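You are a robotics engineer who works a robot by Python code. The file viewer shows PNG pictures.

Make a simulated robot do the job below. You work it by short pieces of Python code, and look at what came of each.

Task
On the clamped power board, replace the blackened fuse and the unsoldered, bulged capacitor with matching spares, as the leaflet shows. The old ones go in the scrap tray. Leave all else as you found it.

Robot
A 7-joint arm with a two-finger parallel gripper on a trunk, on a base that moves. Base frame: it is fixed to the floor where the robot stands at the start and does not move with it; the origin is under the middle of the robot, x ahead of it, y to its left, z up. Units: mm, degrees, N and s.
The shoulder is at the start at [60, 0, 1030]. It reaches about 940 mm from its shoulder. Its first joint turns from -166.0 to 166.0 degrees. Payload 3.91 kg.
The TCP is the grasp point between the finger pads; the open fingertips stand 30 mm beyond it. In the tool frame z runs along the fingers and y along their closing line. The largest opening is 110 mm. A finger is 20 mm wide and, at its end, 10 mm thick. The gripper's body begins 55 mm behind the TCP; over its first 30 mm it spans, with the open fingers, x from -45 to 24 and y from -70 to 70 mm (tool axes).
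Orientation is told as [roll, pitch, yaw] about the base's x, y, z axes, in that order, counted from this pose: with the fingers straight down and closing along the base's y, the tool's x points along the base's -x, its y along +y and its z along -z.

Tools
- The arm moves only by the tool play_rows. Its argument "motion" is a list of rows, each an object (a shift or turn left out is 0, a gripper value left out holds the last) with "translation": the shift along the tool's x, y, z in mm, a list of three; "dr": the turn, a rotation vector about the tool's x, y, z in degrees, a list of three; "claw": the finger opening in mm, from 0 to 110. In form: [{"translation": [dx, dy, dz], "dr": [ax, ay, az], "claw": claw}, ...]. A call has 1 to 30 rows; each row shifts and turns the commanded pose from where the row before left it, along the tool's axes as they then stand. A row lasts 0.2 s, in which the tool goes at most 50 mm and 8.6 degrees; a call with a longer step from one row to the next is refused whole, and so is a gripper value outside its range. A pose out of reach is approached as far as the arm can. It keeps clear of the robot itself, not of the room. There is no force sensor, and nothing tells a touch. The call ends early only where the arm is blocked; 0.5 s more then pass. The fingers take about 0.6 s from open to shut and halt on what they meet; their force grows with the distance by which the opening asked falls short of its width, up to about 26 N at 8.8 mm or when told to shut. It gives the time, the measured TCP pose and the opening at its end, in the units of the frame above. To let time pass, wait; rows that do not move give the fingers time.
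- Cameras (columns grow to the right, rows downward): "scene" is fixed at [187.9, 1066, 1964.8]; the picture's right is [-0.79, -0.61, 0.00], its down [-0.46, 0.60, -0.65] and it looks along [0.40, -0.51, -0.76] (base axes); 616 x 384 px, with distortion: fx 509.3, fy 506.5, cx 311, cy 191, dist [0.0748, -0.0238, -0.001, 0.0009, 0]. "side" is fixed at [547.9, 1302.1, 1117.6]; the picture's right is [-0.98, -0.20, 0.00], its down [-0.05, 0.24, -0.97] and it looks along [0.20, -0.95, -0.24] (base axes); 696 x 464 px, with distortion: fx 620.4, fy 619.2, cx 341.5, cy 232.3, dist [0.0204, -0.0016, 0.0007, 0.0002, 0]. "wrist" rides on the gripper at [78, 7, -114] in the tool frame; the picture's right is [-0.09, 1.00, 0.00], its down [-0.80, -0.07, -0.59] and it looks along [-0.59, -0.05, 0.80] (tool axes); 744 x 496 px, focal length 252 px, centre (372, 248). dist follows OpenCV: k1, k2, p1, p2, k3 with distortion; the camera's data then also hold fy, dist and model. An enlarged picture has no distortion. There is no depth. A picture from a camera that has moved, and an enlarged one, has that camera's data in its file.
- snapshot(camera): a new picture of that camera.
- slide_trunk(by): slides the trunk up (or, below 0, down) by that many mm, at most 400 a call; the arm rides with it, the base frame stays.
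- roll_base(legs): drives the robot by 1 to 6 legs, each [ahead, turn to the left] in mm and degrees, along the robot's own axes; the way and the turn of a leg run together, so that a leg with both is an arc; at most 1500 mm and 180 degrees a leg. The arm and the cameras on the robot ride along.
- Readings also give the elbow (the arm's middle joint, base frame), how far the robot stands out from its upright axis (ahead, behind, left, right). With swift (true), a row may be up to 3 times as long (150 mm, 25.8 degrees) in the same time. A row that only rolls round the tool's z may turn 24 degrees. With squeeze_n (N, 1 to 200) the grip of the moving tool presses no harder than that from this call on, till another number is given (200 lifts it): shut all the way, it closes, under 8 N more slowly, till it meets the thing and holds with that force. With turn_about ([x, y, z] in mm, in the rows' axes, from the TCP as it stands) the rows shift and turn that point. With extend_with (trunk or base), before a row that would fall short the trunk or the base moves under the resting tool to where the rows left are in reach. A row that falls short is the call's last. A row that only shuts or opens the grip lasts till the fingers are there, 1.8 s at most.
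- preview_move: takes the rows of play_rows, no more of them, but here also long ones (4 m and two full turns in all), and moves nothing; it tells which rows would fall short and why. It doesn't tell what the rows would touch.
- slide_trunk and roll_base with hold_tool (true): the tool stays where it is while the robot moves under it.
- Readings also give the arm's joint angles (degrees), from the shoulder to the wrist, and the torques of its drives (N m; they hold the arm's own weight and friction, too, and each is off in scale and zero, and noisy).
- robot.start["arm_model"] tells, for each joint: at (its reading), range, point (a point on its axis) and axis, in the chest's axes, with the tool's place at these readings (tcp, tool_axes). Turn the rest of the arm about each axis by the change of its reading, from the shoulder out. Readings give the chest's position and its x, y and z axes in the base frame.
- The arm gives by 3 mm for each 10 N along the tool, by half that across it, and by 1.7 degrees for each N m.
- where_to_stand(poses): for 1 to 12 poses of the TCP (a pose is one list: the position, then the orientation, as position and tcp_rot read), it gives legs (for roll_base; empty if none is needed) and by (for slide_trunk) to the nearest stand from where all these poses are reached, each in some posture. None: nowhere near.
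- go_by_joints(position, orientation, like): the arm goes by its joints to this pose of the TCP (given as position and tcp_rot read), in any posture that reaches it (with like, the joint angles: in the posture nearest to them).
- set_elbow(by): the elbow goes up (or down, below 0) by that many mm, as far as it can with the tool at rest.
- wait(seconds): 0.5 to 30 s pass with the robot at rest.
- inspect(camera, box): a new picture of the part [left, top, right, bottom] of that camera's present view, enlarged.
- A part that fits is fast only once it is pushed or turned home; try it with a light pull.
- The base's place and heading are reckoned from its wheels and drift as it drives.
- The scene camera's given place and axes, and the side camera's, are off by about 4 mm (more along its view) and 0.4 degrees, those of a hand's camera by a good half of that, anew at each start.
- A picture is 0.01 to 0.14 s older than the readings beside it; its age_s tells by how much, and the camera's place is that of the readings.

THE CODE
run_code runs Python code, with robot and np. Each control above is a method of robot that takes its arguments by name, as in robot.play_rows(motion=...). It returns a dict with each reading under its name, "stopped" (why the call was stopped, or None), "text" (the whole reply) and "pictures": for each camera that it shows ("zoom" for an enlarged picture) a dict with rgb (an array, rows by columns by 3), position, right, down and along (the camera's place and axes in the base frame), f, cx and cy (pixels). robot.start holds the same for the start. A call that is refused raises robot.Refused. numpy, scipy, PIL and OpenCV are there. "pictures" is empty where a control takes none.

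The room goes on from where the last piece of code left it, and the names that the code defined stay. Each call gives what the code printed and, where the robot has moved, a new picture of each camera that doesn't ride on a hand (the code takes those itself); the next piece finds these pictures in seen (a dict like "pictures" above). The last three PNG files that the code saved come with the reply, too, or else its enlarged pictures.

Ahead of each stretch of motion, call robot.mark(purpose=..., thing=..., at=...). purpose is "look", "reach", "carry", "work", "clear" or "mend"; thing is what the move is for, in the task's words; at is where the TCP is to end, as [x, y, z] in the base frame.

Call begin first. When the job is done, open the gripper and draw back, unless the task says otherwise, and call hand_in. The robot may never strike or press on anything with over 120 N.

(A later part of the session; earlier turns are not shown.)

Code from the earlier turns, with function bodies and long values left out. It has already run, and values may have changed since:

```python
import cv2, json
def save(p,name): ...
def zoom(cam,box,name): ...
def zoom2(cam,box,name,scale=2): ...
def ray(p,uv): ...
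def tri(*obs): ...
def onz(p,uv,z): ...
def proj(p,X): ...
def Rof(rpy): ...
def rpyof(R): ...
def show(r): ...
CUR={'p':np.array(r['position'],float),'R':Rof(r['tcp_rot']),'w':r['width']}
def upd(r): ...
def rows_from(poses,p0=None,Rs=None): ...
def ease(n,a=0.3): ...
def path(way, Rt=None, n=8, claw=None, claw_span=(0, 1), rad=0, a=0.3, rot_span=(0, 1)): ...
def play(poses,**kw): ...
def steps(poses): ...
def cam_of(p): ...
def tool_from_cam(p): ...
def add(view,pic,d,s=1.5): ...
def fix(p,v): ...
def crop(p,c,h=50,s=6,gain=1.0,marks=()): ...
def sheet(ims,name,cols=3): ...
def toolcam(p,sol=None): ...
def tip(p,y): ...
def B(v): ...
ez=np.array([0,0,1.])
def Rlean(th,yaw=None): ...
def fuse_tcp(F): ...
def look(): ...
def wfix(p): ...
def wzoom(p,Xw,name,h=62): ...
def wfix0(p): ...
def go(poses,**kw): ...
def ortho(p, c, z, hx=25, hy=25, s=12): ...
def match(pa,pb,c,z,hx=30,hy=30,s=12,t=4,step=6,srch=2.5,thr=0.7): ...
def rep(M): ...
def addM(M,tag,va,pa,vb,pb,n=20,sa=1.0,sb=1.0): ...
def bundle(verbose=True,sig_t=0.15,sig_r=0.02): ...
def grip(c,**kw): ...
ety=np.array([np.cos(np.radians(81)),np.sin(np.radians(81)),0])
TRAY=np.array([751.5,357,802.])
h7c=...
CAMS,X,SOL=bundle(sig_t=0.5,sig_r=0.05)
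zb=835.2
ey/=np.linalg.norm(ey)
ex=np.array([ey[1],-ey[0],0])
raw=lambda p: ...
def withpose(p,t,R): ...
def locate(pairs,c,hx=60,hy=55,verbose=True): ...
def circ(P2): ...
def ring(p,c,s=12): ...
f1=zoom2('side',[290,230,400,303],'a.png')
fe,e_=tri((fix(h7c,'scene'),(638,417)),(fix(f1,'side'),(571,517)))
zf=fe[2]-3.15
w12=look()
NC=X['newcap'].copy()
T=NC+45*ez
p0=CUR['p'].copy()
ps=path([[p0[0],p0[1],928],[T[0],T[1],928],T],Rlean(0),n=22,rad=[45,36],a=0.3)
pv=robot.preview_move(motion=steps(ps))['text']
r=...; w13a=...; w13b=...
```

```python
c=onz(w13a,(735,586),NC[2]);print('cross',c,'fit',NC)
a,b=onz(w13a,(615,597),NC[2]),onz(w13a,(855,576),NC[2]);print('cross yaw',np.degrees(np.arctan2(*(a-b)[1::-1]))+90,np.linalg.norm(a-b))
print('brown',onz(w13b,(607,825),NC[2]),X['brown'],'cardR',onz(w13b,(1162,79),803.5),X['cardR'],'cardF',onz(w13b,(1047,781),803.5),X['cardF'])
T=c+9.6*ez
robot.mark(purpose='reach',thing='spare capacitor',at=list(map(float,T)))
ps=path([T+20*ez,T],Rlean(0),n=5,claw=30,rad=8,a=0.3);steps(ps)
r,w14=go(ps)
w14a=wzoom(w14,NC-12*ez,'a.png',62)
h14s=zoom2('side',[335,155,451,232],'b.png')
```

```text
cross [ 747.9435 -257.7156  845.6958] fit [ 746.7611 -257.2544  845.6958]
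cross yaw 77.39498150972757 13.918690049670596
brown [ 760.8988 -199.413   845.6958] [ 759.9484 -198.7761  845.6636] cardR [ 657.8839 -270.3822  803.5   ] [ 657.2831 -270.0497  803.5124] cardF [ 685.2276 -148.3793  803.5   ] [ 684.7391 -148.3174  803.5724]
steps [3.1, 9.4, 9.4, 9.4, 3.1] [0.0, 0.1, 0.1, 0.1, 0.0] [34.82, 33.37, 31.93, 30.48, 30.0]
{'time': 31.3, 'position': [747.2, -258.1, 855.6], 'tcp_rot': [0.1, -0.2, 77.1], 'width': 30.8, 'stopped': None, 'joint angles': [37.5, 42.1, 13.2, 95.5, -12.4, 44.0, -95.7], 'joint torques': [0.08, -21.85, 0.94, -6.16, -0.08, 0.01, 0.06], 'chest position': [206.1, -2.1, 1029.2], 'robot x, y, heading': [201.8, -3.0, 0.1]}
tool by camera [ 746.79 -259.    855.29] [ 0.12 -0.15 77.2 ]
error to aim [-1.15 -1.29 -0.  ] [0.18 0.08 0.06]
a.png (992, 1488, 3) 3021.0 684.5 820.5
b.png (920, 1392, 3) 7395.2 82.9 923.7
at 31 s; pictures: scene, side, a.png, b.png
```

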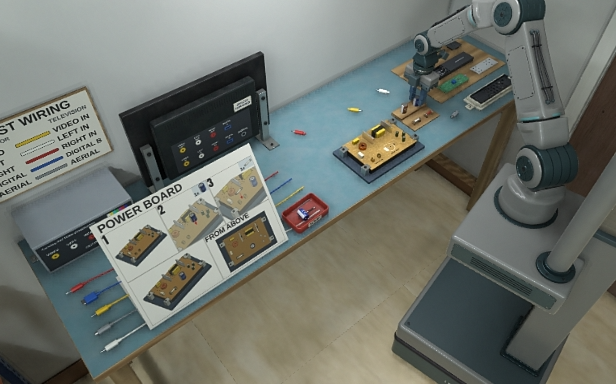

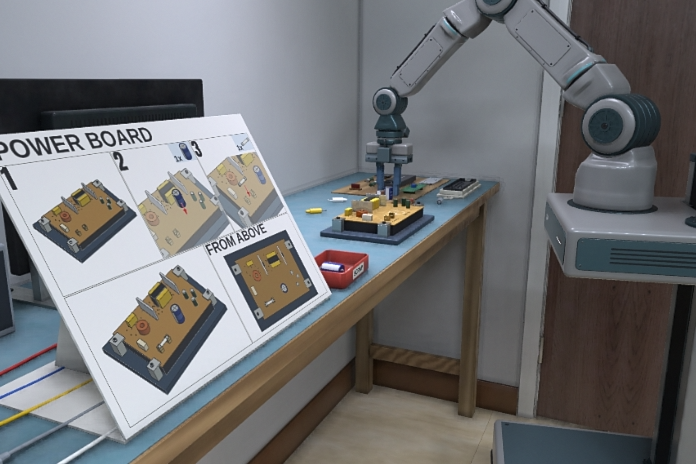

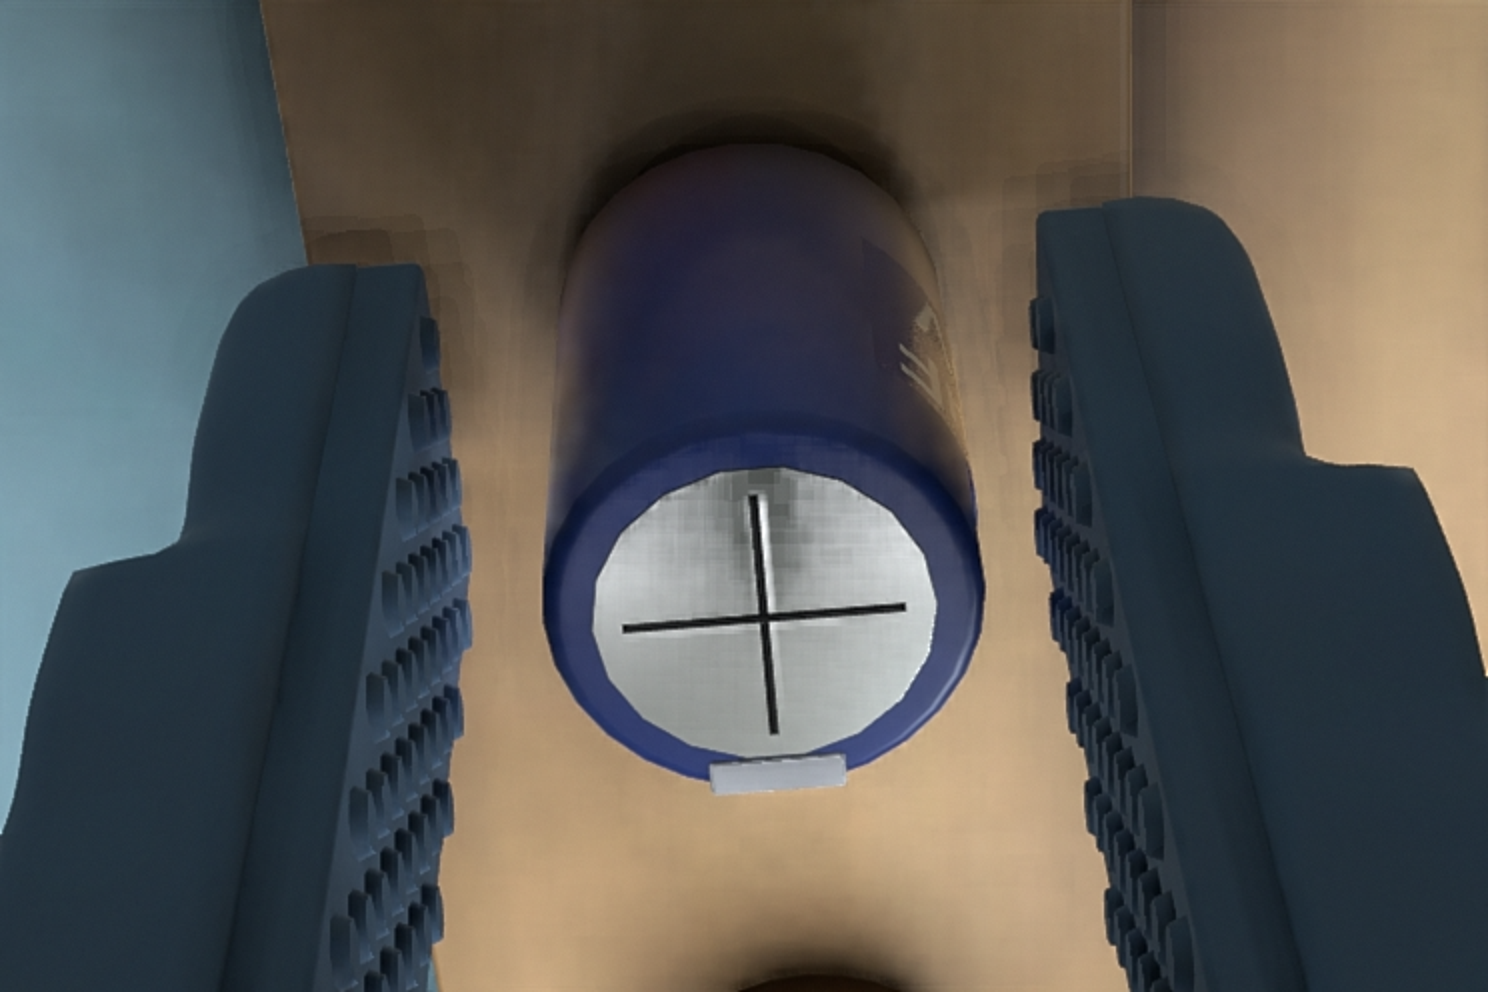

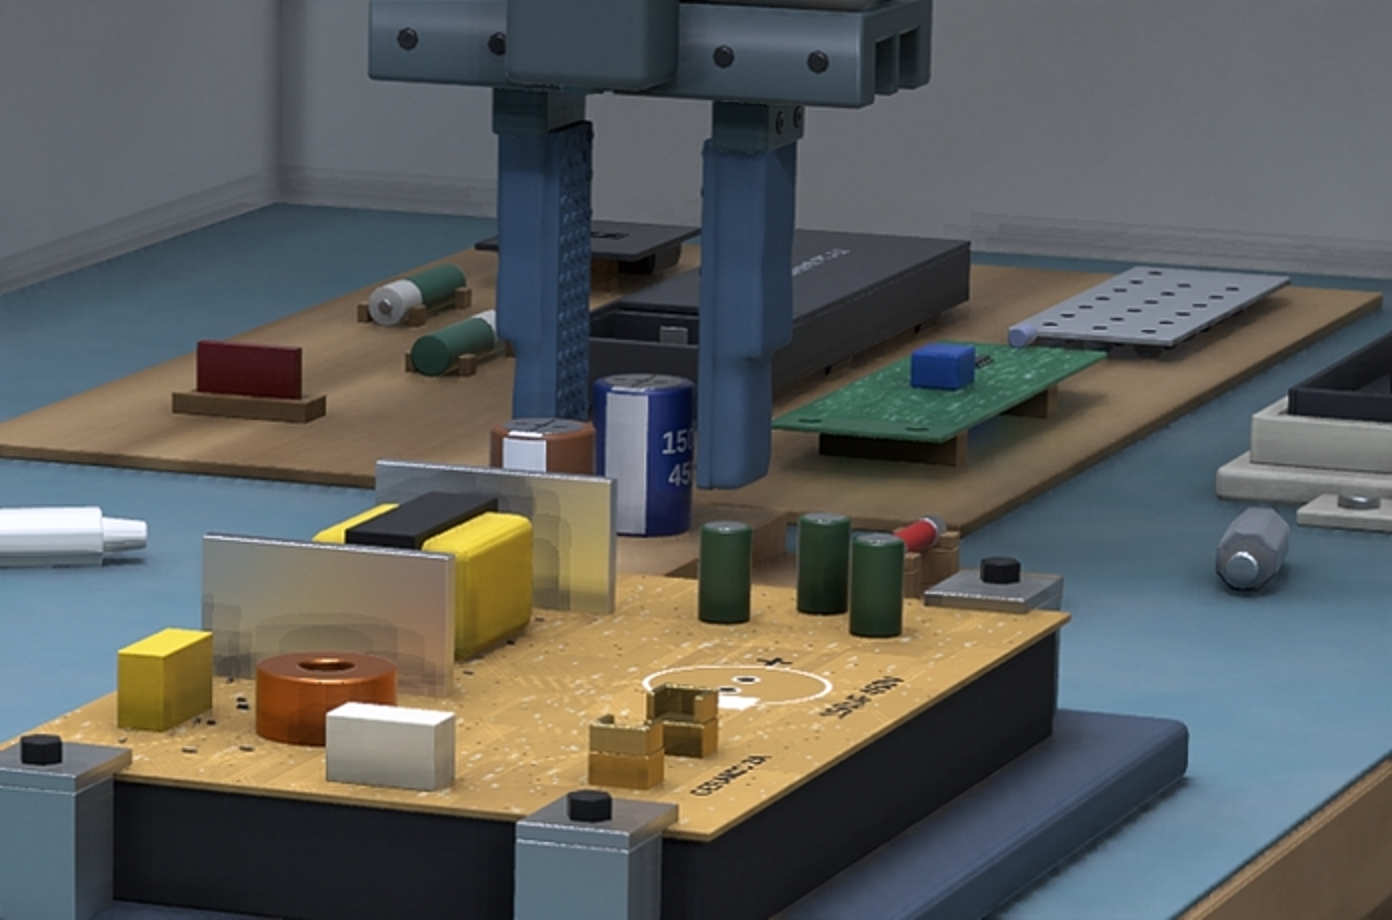

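```python
robot.mark(purpose='reach',thing='spare capacitor',at=list(map(float,CUR['p'])))
r,w15=grip(0)
w15a=wzoom(w15,NC-12*ez,'a.png',62)
def cross_in_tool(p,guess=None):
    # the cross on the can's top: centre and ends, in the picture
    g=np.asarray(p['rgb']).astype(float).mean(2);tc=toolcam(p)
    u=proj(tc,[-1,0,9.6] if guess is None else guess)
    yy,xx=np.mgrid[:g.shape[0],:g.shape[1]]
    m=(((xx-u[0])/160)**2+((yy-u[1])/135)**2<1)
    dark=(cv2.medianBlur(g.astype(np.uint8),31).astype(float)-g>45)&m&(g<80)
    P_=np.c_[xx[dark],yy[dark]].astype(float);c=np.median(P_,0);L=[]
    for k in(0,1):
        d=P_-c;s=(np.abs(d[:,k])>20)&(np.abs(d[:,1-k])<0.25*np.abs(d[:,k])+6);Q=P_[s]
        for it in range(3):
            f=np.polyfit(Q[:,k],Q[:,1-k],1);Q=Q[np.abs(np.polyval(f,Q[:,k])-Q[:,1-k])<6]
        L.append((f,Q[:,k].min(),Q[:,k].max()))
    (f0,a0,b0),(f1,a1,b1)=L
    x=(f1[0]*f0[1]+f1[1])/(1-f1[0]*f0[0]);y=np.polyval(f0,x)
    ends=[(a0,np.polyval(f0,a0)),(b0,np.polyval(f0,b0)),(np.polyval(f1,a1),a1),(np.polyval(f1,b1),b1)]
    o,d=ray(tc,(x,y));z=9.6
    E=[onz(tc,e,z) for e in ends]
    print('cross px',(round(x,1),round(y,1)),'tool at z9.6',onz(tc,(x,y),z).round(2),'len',np.linalg.norm(E[1]-E[0]).round(2),np.linalg.norm(E[3]-E[2]).round(2),'turn',np.degrees(np.arctan2((E[1]-E[0])[0],(E[1]-E[0])[1])).round(2))
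    return (x,y)
cross_in_tool(w14a);cross_in_tool(w15a)
```

```text
{'time': 31.9, 'position': [748.6, -258.1, 855.1], 'tcp_rot': [0.1, -0.2, 77.1], 'width': 20.5, 'stopped': None, 'joint angles': [37.6, 42.1, 13.2, 95.5, -12.4, 44.1, -95.8], 'joint torques': [0.28, -22.01, 1.13, -6.48, -0.04, 0.02, 0.04], 'chest position': [206.1, -2.1, 1029.2], 'robot x, y, heading': [201.8, -3.0, 0.1]}
tool by camera [ 748.58 -257.71  856.44] [ 0.03 -0.11 77.25]
a.png (992, 1488, 3) 3021.0 660.5 868.5
cross px (np.float64(763.5), np.float64(617.6)) tool at z9.6 [-1.32  0.59  9.6 ] len 13.88 13.94 turn 0.04
cross px (np.float64(726.2), np.float64(670.6)) tool at z9.6 [-1.55 -0.08  9.6 ] len 14.0 13.92 turn 0.05
at 32 s; pictures: scene, side, a.png
```

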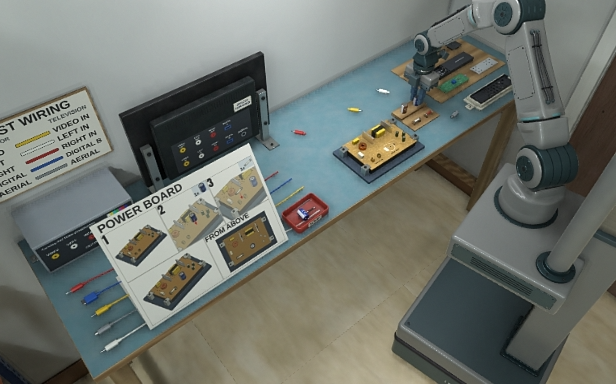

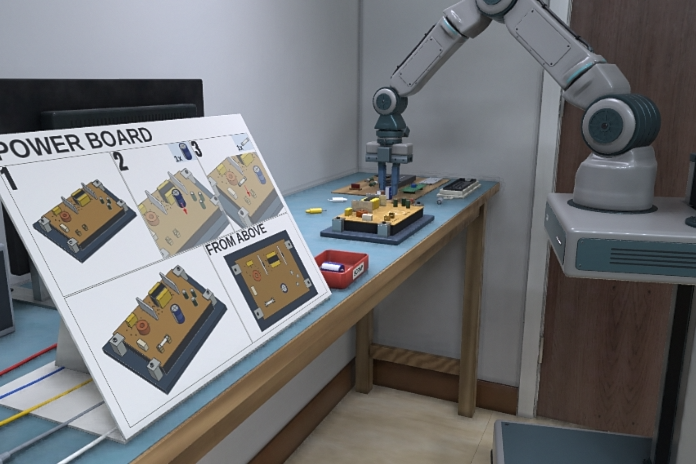

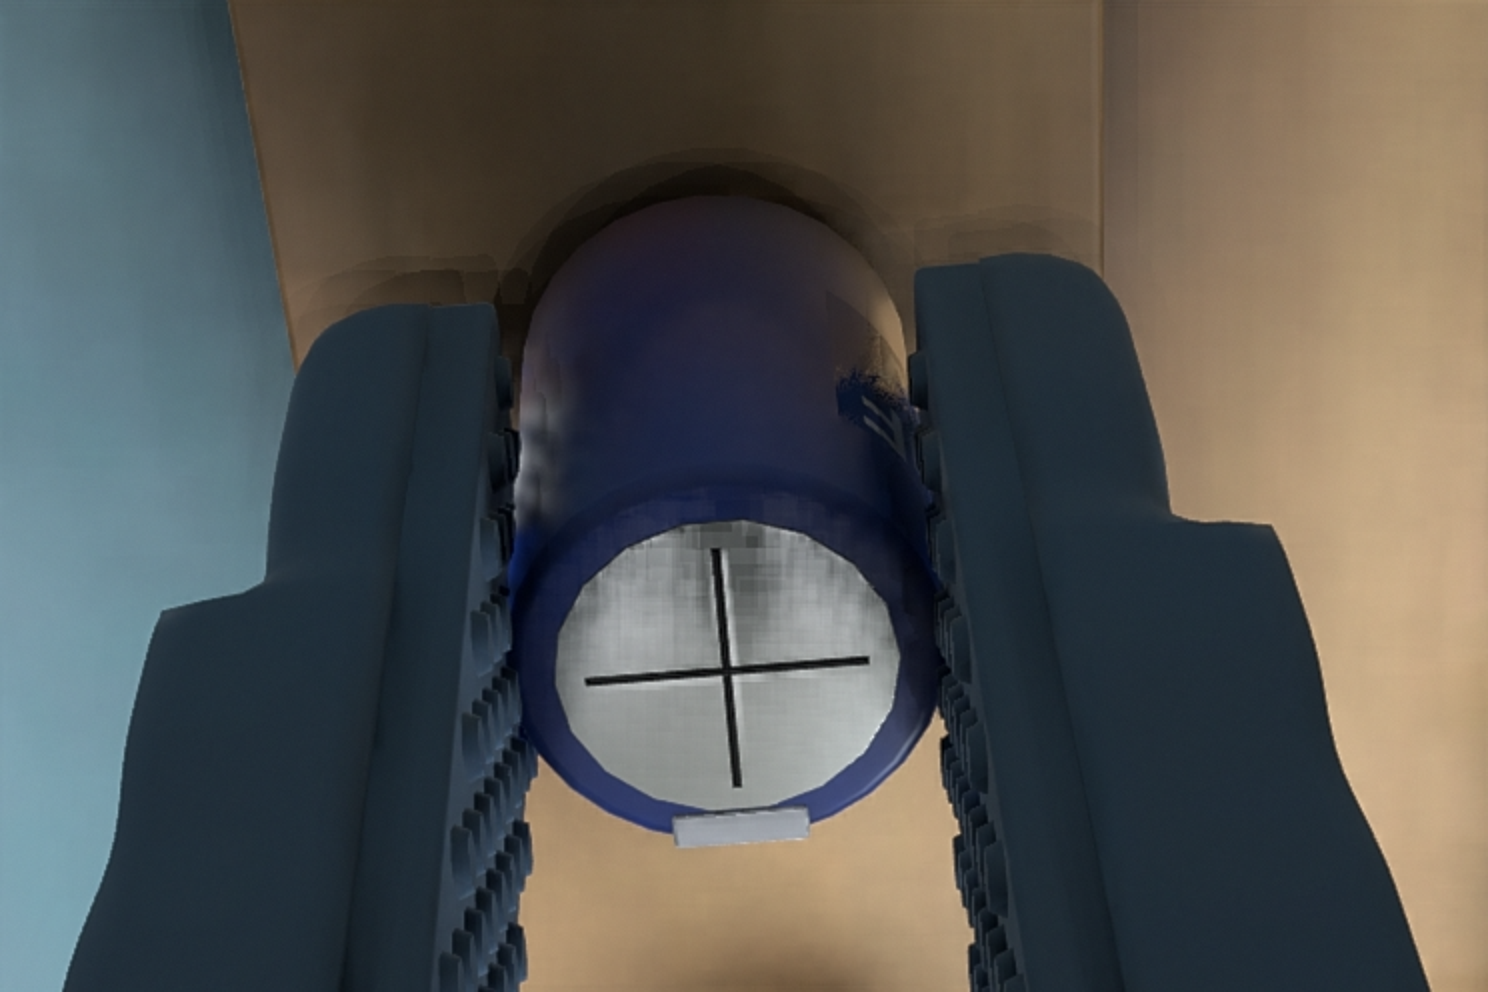

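```python
CAP=np.array([695.42,-1.72,zb])
CUR['p']=np.array([746.4,-258.7,855.3])
p0=CUR['p'].copy();R_=CUR['R'].copy()
T=CAP-1.55*ey+56*ez
robot.mark(purpose='carry',thing='spare capacitor',at=list(map(float,T)))
pre=[(p0+h*ez,R_,None) for h in (1.5,4.5,9.5)]
CUR['p']=pre[-1][0].copy()
ps=path([[p0[0],p0[1],928],[T[0],T[1],928],T],Rlean(0),n=14,rad=[32,32],a=0.3)
CUR['p']=p0
# join the slow draw to the carry without a halt
ps=pre+ps[1:]
pv=robot.preview_move(motion=steps(ps))['text'];print(pv,T)
print([np.round(q[0]).tolist() for q in ps])
if 'every row is in reach' in pv:
    r,w16=go(ps)
    w16a=wzoom(w16,CAP+25*ez,'a.png',70)
    w16b=wzoom(w16,CAP-25*ey+10*ex,'y.png',140)
    T16=locate([(w16a,['w7a','w10a']),(w16b,['w7b','w1b','w0b'])],CAP+10*ex)
    h16s=zoom2('side',[335,165,451,242],'b.png')
    h16c=zoom2('scene',[335,115,438,179],'c.png')
```

```text
steps [1.5, 3.0, 5.0, 16.3, 20.4, 27.2, 34.0, 34.3, 34.3, 34.3, 34.3, 34.3, 28.2, 19.8, 12.2, 4.1] [0.0, 0.0, 0.0, 0.0, 0.0, 0.0, 0.0, 0.0, 0.0, 0.0, 0.0, 0.0, 0.0, 0.0, 0.0, 0.0] [None, None, None, None, None, None, None, None, None, None, None, None, None, None, None, None]
every row is in reach [695.075   -3.2311 891.2   ]
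[[746.0, -259.0, 857.0], [746.0, -259.0, 860.0], [746.0, -259.0, 865.0], [746.0, -259.0, 881.0], [746.0, -258.0, 902.0], [744.0, -244.0, 925.0], [737.0, -211.0, 928.0], [730.0, -178.0, 928.0], [723.0, -144.0, 928.0], [717.0, -110.0, 928.0], [710.0, -77.0, 928.0], [703.0, -43.0, 928.0], [698.0, -16.0, 924.0], [695.0, -5.0, 907.0], [695.0, -3.0, 895.0], [695.0, -3.0, 891.0]]
{'time': 35.6, 'position': [696.3, -0.7, 891.2], 'tcp_rot': [0.1, -0.2, 77.1], 'width': 20.5, 'stopped': None, 'joint angles': [14.8, 25.9, 17.6, 119.1, -12.4, 36.7, -66.0], 'joint torques': [-0.07, -16.01, 0.56, -5.4, -0.15, -0.05, 0.07], 'chest position': [206.1, -2.1, 1029.2], 'robot x, y, heading': [201.8, -3.0, 0.1]}
tool by camera [694.87  -0.68 892.14] [ 0.12 -0.11 77.2 ]
error to aim [-0.21  2.55  0.94] [0.13 0.09 0.06]
a.png (992, 1488, 3) 2656.8 712.9 908.1
y.png (992, 1488, 3) 1337.8 824.3 958.9
located 476 pts; corr [ 1.25 -0.66  0.55  0.02 -0.   -0.04] rms mm 0.025 tool [696.12  -1.34 892.69] [ 0.12 -0.13 77.16]
b.png (920, 1392, 3) 7395.2 82.9 804.1
c.png (770, 1232, 3) 6102.6 -284.1 913.7
at 36 s; pictures: scene, side, y.png, b.png, c.png
```

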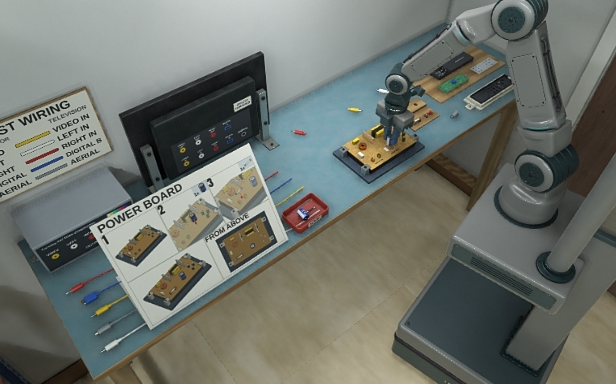

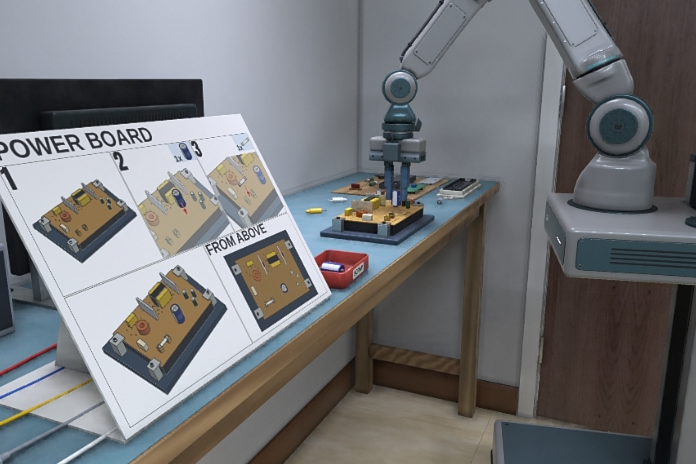

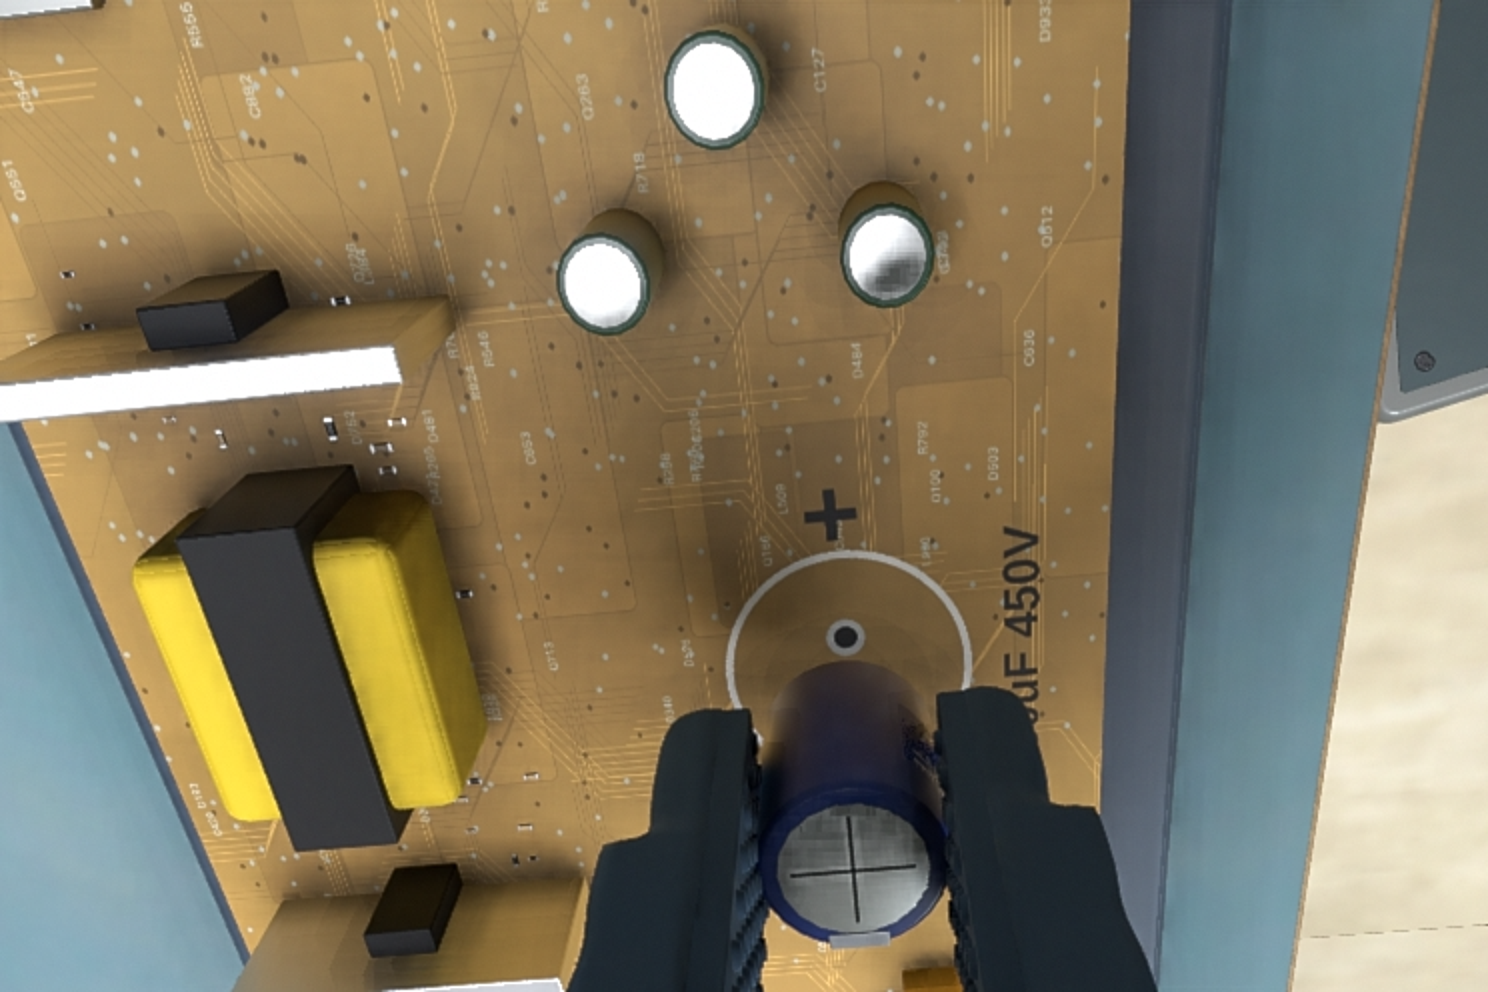

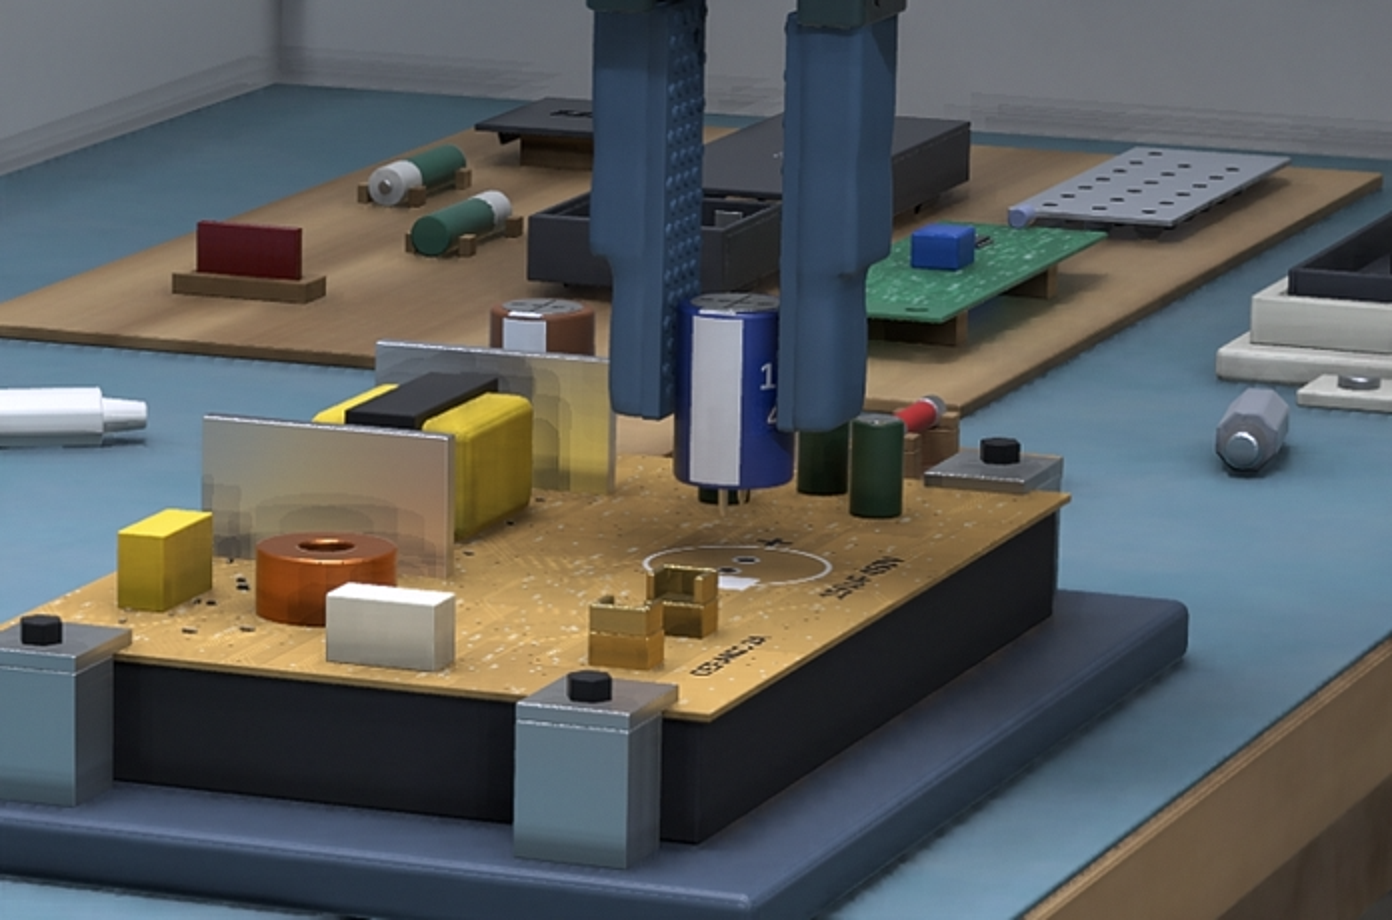

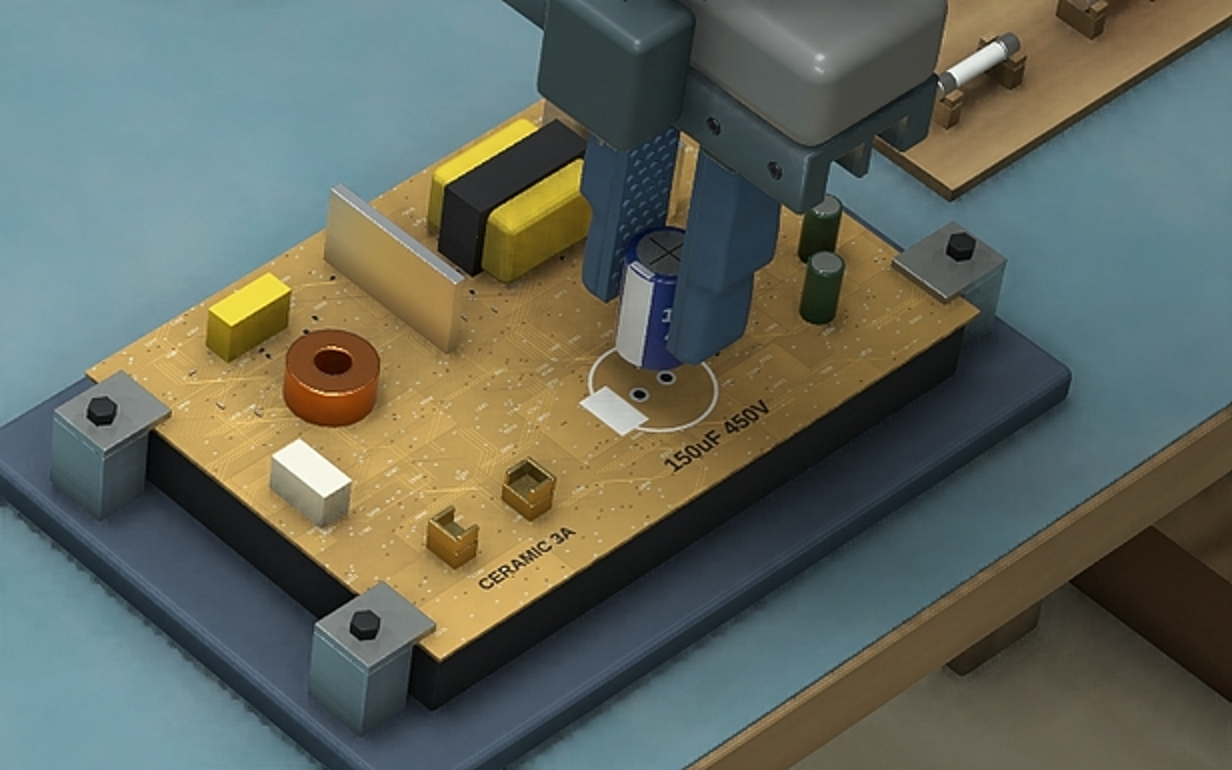

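```python
AXT=tool_from_cam(w15)[1].T@(-ez)      # the can's axis (downward) in the tool frame
def capstate(pa,TR):
    uv=cross_in_tool(pa);top=onz(toolcam(pa),uv,9.6);t,R=TR
    tipm=t+R@(top+38.4*AXT);d=tipm-CAP
    print('lead tips from holes: ex %.2f ey %.2f z %.2f'%(d@ex,d@ey,d[2]));return d
print(AXT)
d=capstate(w16a,T16)
H16=fix(h16s,'side');print([proj(H16,CAP+d+s*5*ey).round(1) for s in(1,-1)])
CUR['p'],CUR['R']=T16
T=T16[0]-d+2.0*ez
robot.mark(purpose='carry',thing='spare capacitor',at=list(map(float,T)))
p0=CUR['p'].copy();dv=T-p0
ps=[(p0+dv*np.array([a,a,b]),CUR['R'],None) for a,b in((0.6,0.3),(1,0.7),(1,1))];steps(ps)
r,w17=go(ps)
w17a=wzoom(w17,CAP+22*ez,'a.png',70)
w17b=wzoom(w17,CAP-25*ey+10*ex,'y.png',140)
T17=locate([(w17a,['w7a','w10a']),(w17b,['w7b','w1b','w0b'])],CAP+10*ex)
d=capstate(w17a,T17)
h17s=zoom2('side',[335,165,451,242],'b.png')
sheet([crop(h16s,(735,530),55,7,1.2),crop(h17s,(735,545),55,7,1.2)],'c.png',2)
```

```text
[ 0.0019 -0.0005  1.    ]
cross px (np.float64(770.2), np.float64(733.9)) tool at z9.6 [-1.54 -0.11  9.6 ] len 13.95 15.44 turn 0.1
lead tips from holes: ex 0.63 ey 2.11 z 9.49
[array([720.2, 520.2]), array([739.1, 510. ])]
steps [2.6, 3.1, 2.2] [0.0, 0.0, 0.0] [None, None, None]
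{'time': 36.4, 'position': [694.9, -4.0, 883.4], 'tcp_rot': [0.1, -0.2, 77.1], 'width': 20.5, 'stopped': None, 'joint angles': [14.8, 26.7, 17.2, 119.6, -12.8, 35.5, -66.0], 'joint torques': [-0.11, -16.84, 0.73, -5.37, -0.11, -0.02, 0.06], 'chest position': [206.1, -2.1, 1029.2], 'robot x, y, heading': [201.8, -3.0, 0.1]}
tool by camera [694.5   -3.35 884.04] [ 0.14 -0.12 77.23]
error to aim [-0.53 -0.1  -1.16] [-0.01  0.02  0.07]
a.png (992, 1488, 3) 2656.8 702.3 823.7
y.png (992, 1488, 3) 1337.8 824.3 921.7
located 444 pts; corr [ 1.02 -0.53  1.01  0.02 -0.01 -0.08] rms mm 0.029 tool [695.52  -3.88 885.05] [ 0.13 -0.14 77.15]
cross px (np.float64(759.8), np.float64(649.4)) tool at z9.6 [-1.54 -0.1   9.6 ] len 14.0 15.51 turn 0.08
lead tips from holes: ex 0.59 ey -0.50 z 1.86
b.png (920, 1392, 3) 7395.2 82.9 804.1
at 36 s; pictures: scene, side, y.png, b.png, c.png
```

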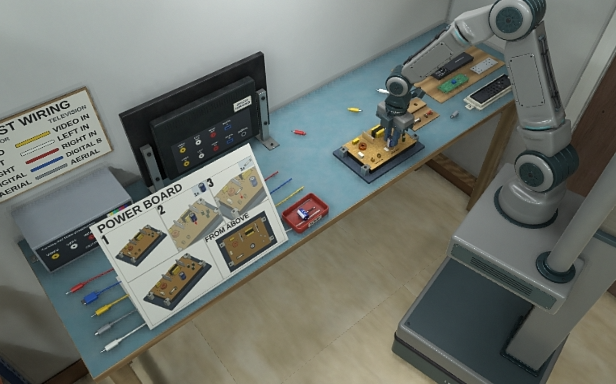

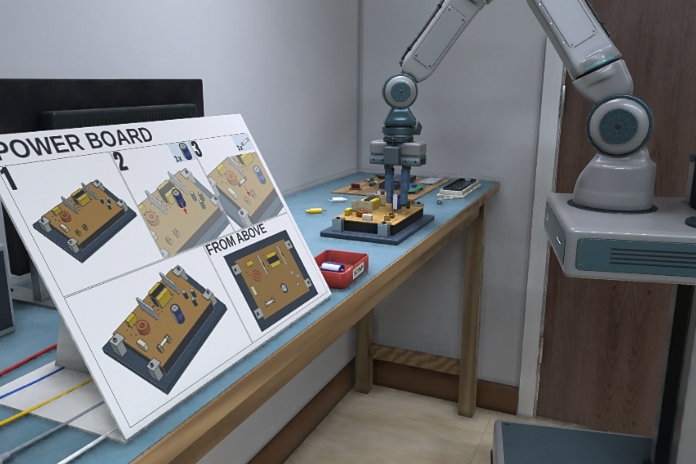

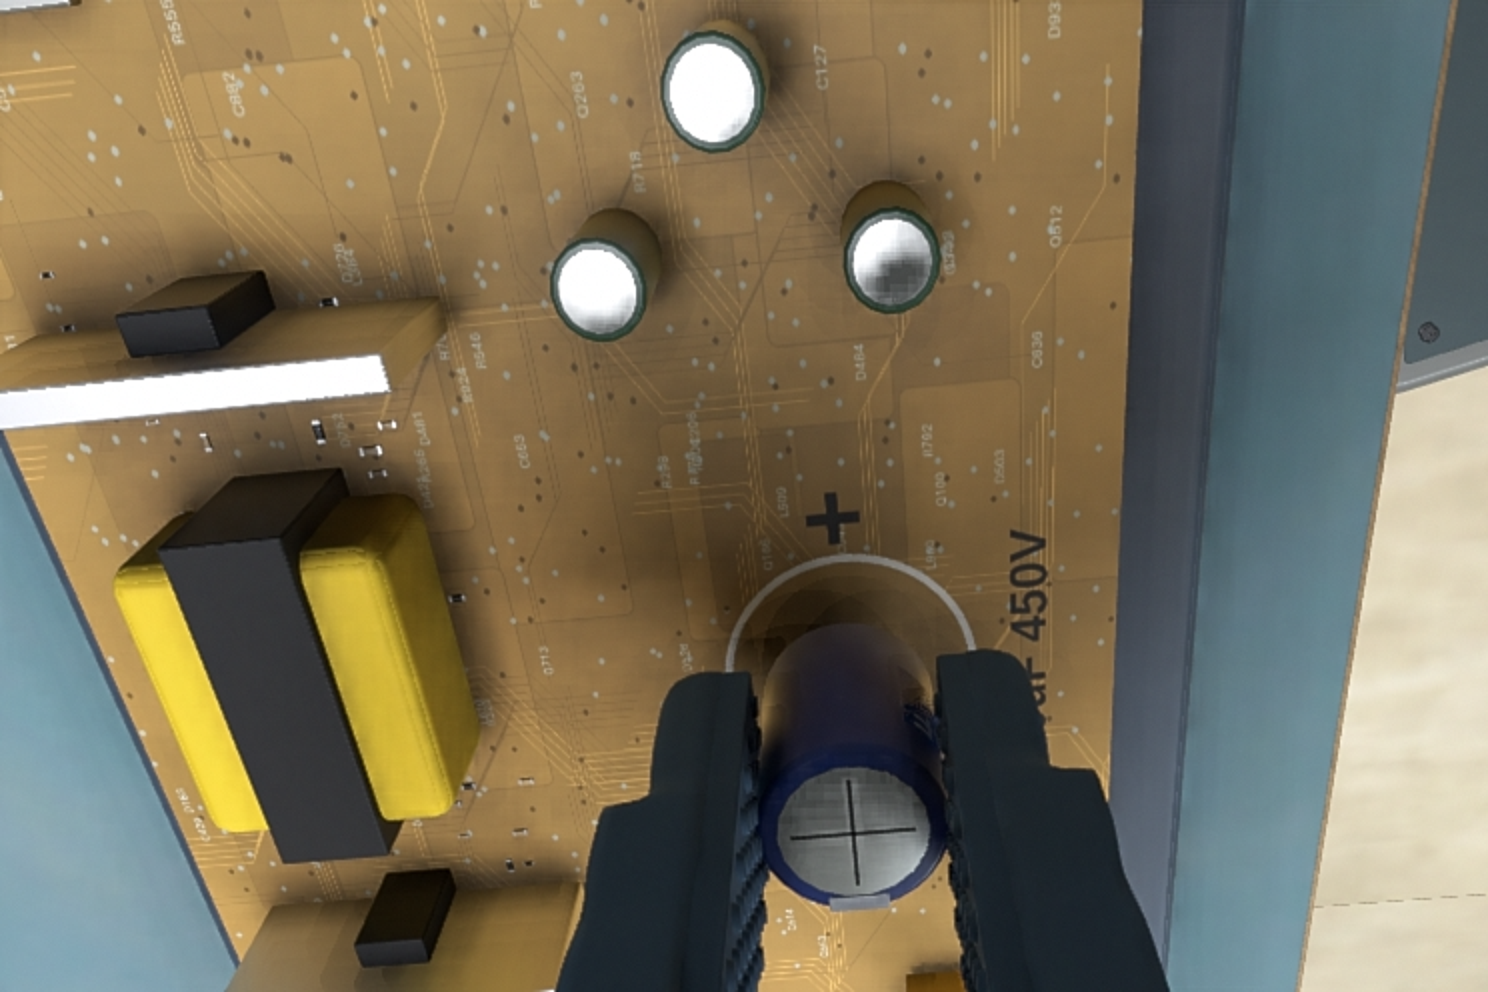

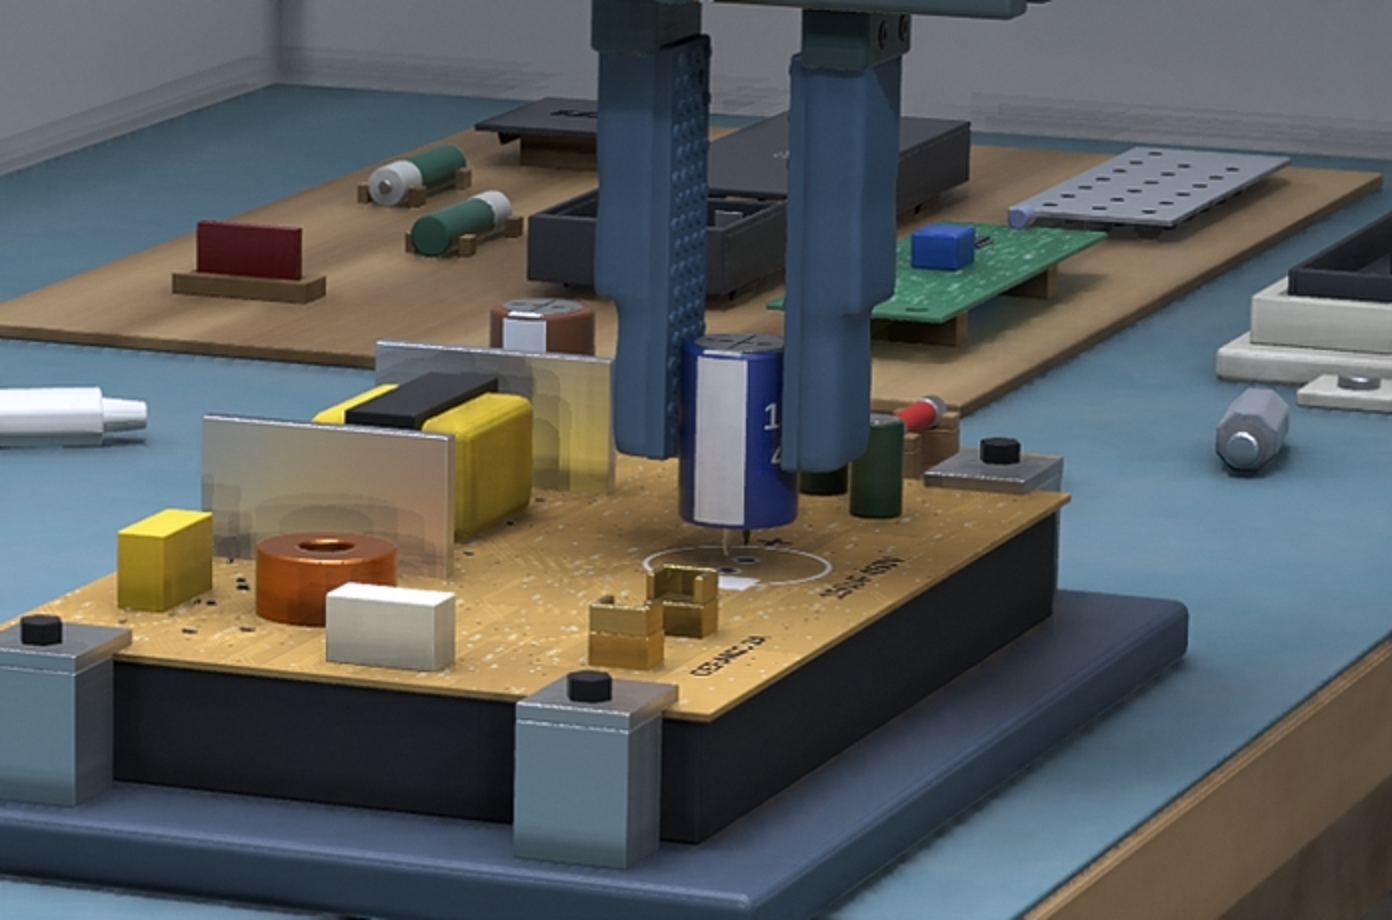

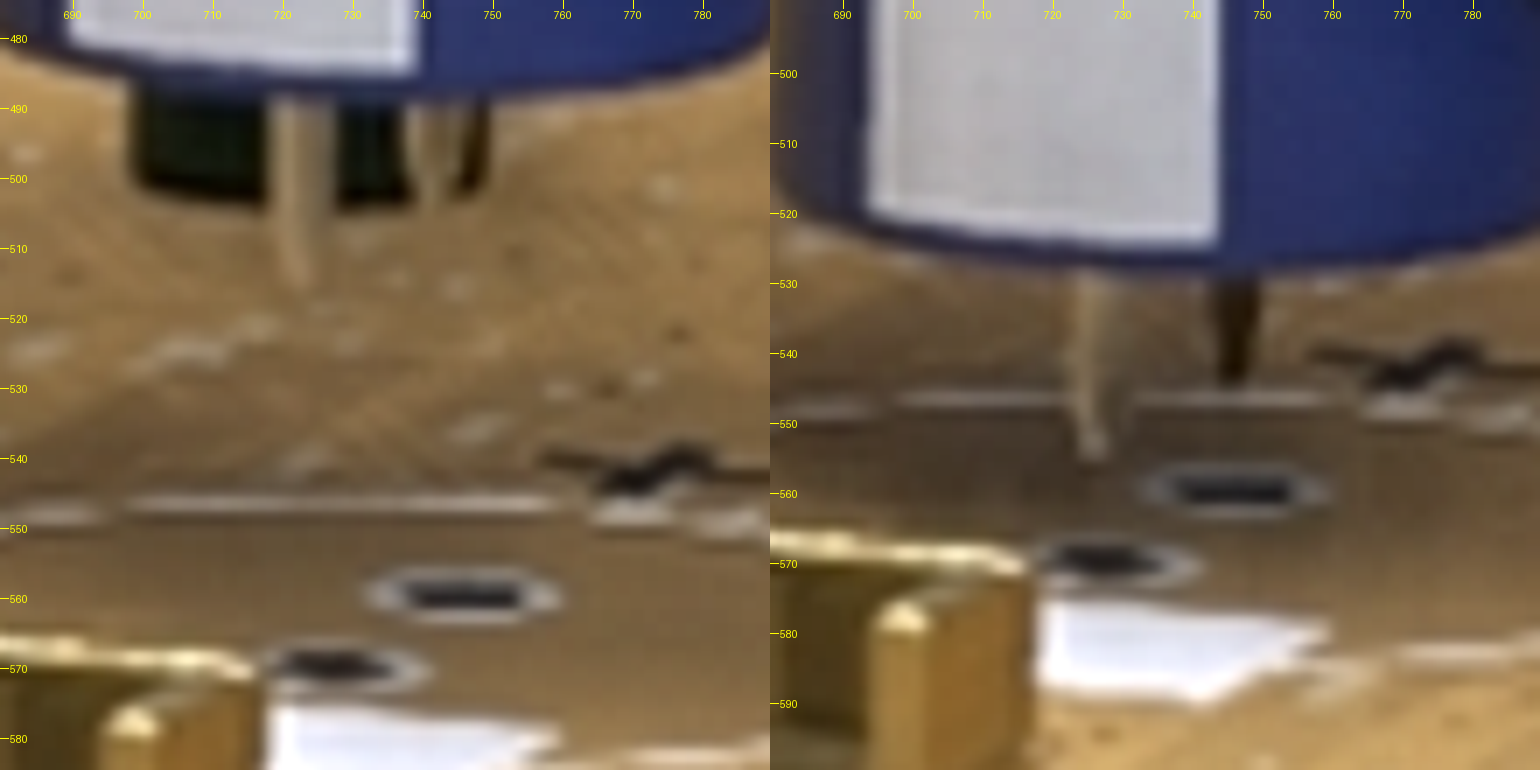

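```python
def capstate(pa,TR,z=9.0):
    uv=cross_in_tool(pa);top=onz(toolcam(pa),uv,z);t,R=TR
    tipm=t+R@(top+38.35*AXT);d=tipm-CAP
    print('top in tool',top.round(2),'lead tips from holes: ex %.2f ey %.2f z %.2f'%(d@ex,d@ey,d[2]));return d
d=capstate(w17a,T17)
CUR['p'],CUR['R']=T17
p0=CUR['p'].copy();lat=-0.55*ex+0.75*ey
robot.mark(purpose='work',thing='spare capacitor',at=list(map(float,p0+lat-8.5*ez)))
ps=[(p0+lat-h*ez,CUR['R'],None) for h in(0.8,2.2,4,6)];steps(ps)
r,w18=go(ps)
w18a=wzoom(w18,CAP+20*ez,'a.png',70)
w18b=wzoom(w18,CAP-25*ey+10*ex,'y.png',140)
T18=locate([(w18a,['w7a','w10a']),(w18b,['w7b','w1b','w0b'])],CAP+10*ex)
d=capstate(w18a,T18)
h18s=zoom2('side',[335,165,451,242],'b.png')
sheet([crop(h17s,(735,545),55,7,1.2),crop(h18s,(735,545),55,7,1.2)],'c.png',2)
```

```text
cross px (np.float64(759.8), np.float64(649.4)) tool at z9.6 [-1.54 -0.1   9.6 ] len 14.0 15.51 turn 0.08
top in tool [-1.15 -0.09  9.  ] lead tips from holes: ex 0.58 ey -0.89 z 2.51
steps [1.2, 1.4, 1.8, 2.0] [0.0, 0.0, 0.0, 0.0] [None, None, None, None]
{'time': 37.5, 'position': [695.5, -3.2, 879.7], 'tcp_rot': [0.1, -0.3, 77.1], 'width': 20.5, 'stopped': None, 'joint angles': [14.6, 27.3, 17.1, 119.6, -13.0, 34.9, -65.7], 'joint torques': [0.19, -14.8, 0.1, -4.3, -0.2, -0.17, 0.06], 'chest position': [205.7, -2.0, 1029.3], 'robot x, y, heading': [201.8, -3.0, 0.1]}
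tool by camera [695.27  -2.53 880.48] [ 0.06 -0.21 77.17]
error to aim [0.12 0.5  1.42] [ 0.05 -0.09  0.02]
a.png (992, 1488, 3) 2656.8 702.3 823.7
y.png (992, 1488, 3) 1337.8 824.3 916.3
located 432 pts; corr [-0.16 -0.86  0.27  0.03  0.03 -0.03] rms mm 0.027 tool [695.12  -3.39 880.75] [ 0.1  -0.23 77.14]
cross px (np.float64(759.8), np.float64(649.4)) tool at z9.6 [-1.53 -0.1   9.6 ] len 14.0 15.51 turn 0.04
top in tool [-1.15 -0.09  9.  ] lead tips from holes: ex 0.10 ey -0.43 z -1.80
b.png (920, 1392, 3) 7395.2 82.9 804.1
at 38 s; pictures: scene, side, y.png, b.png, c.png
```

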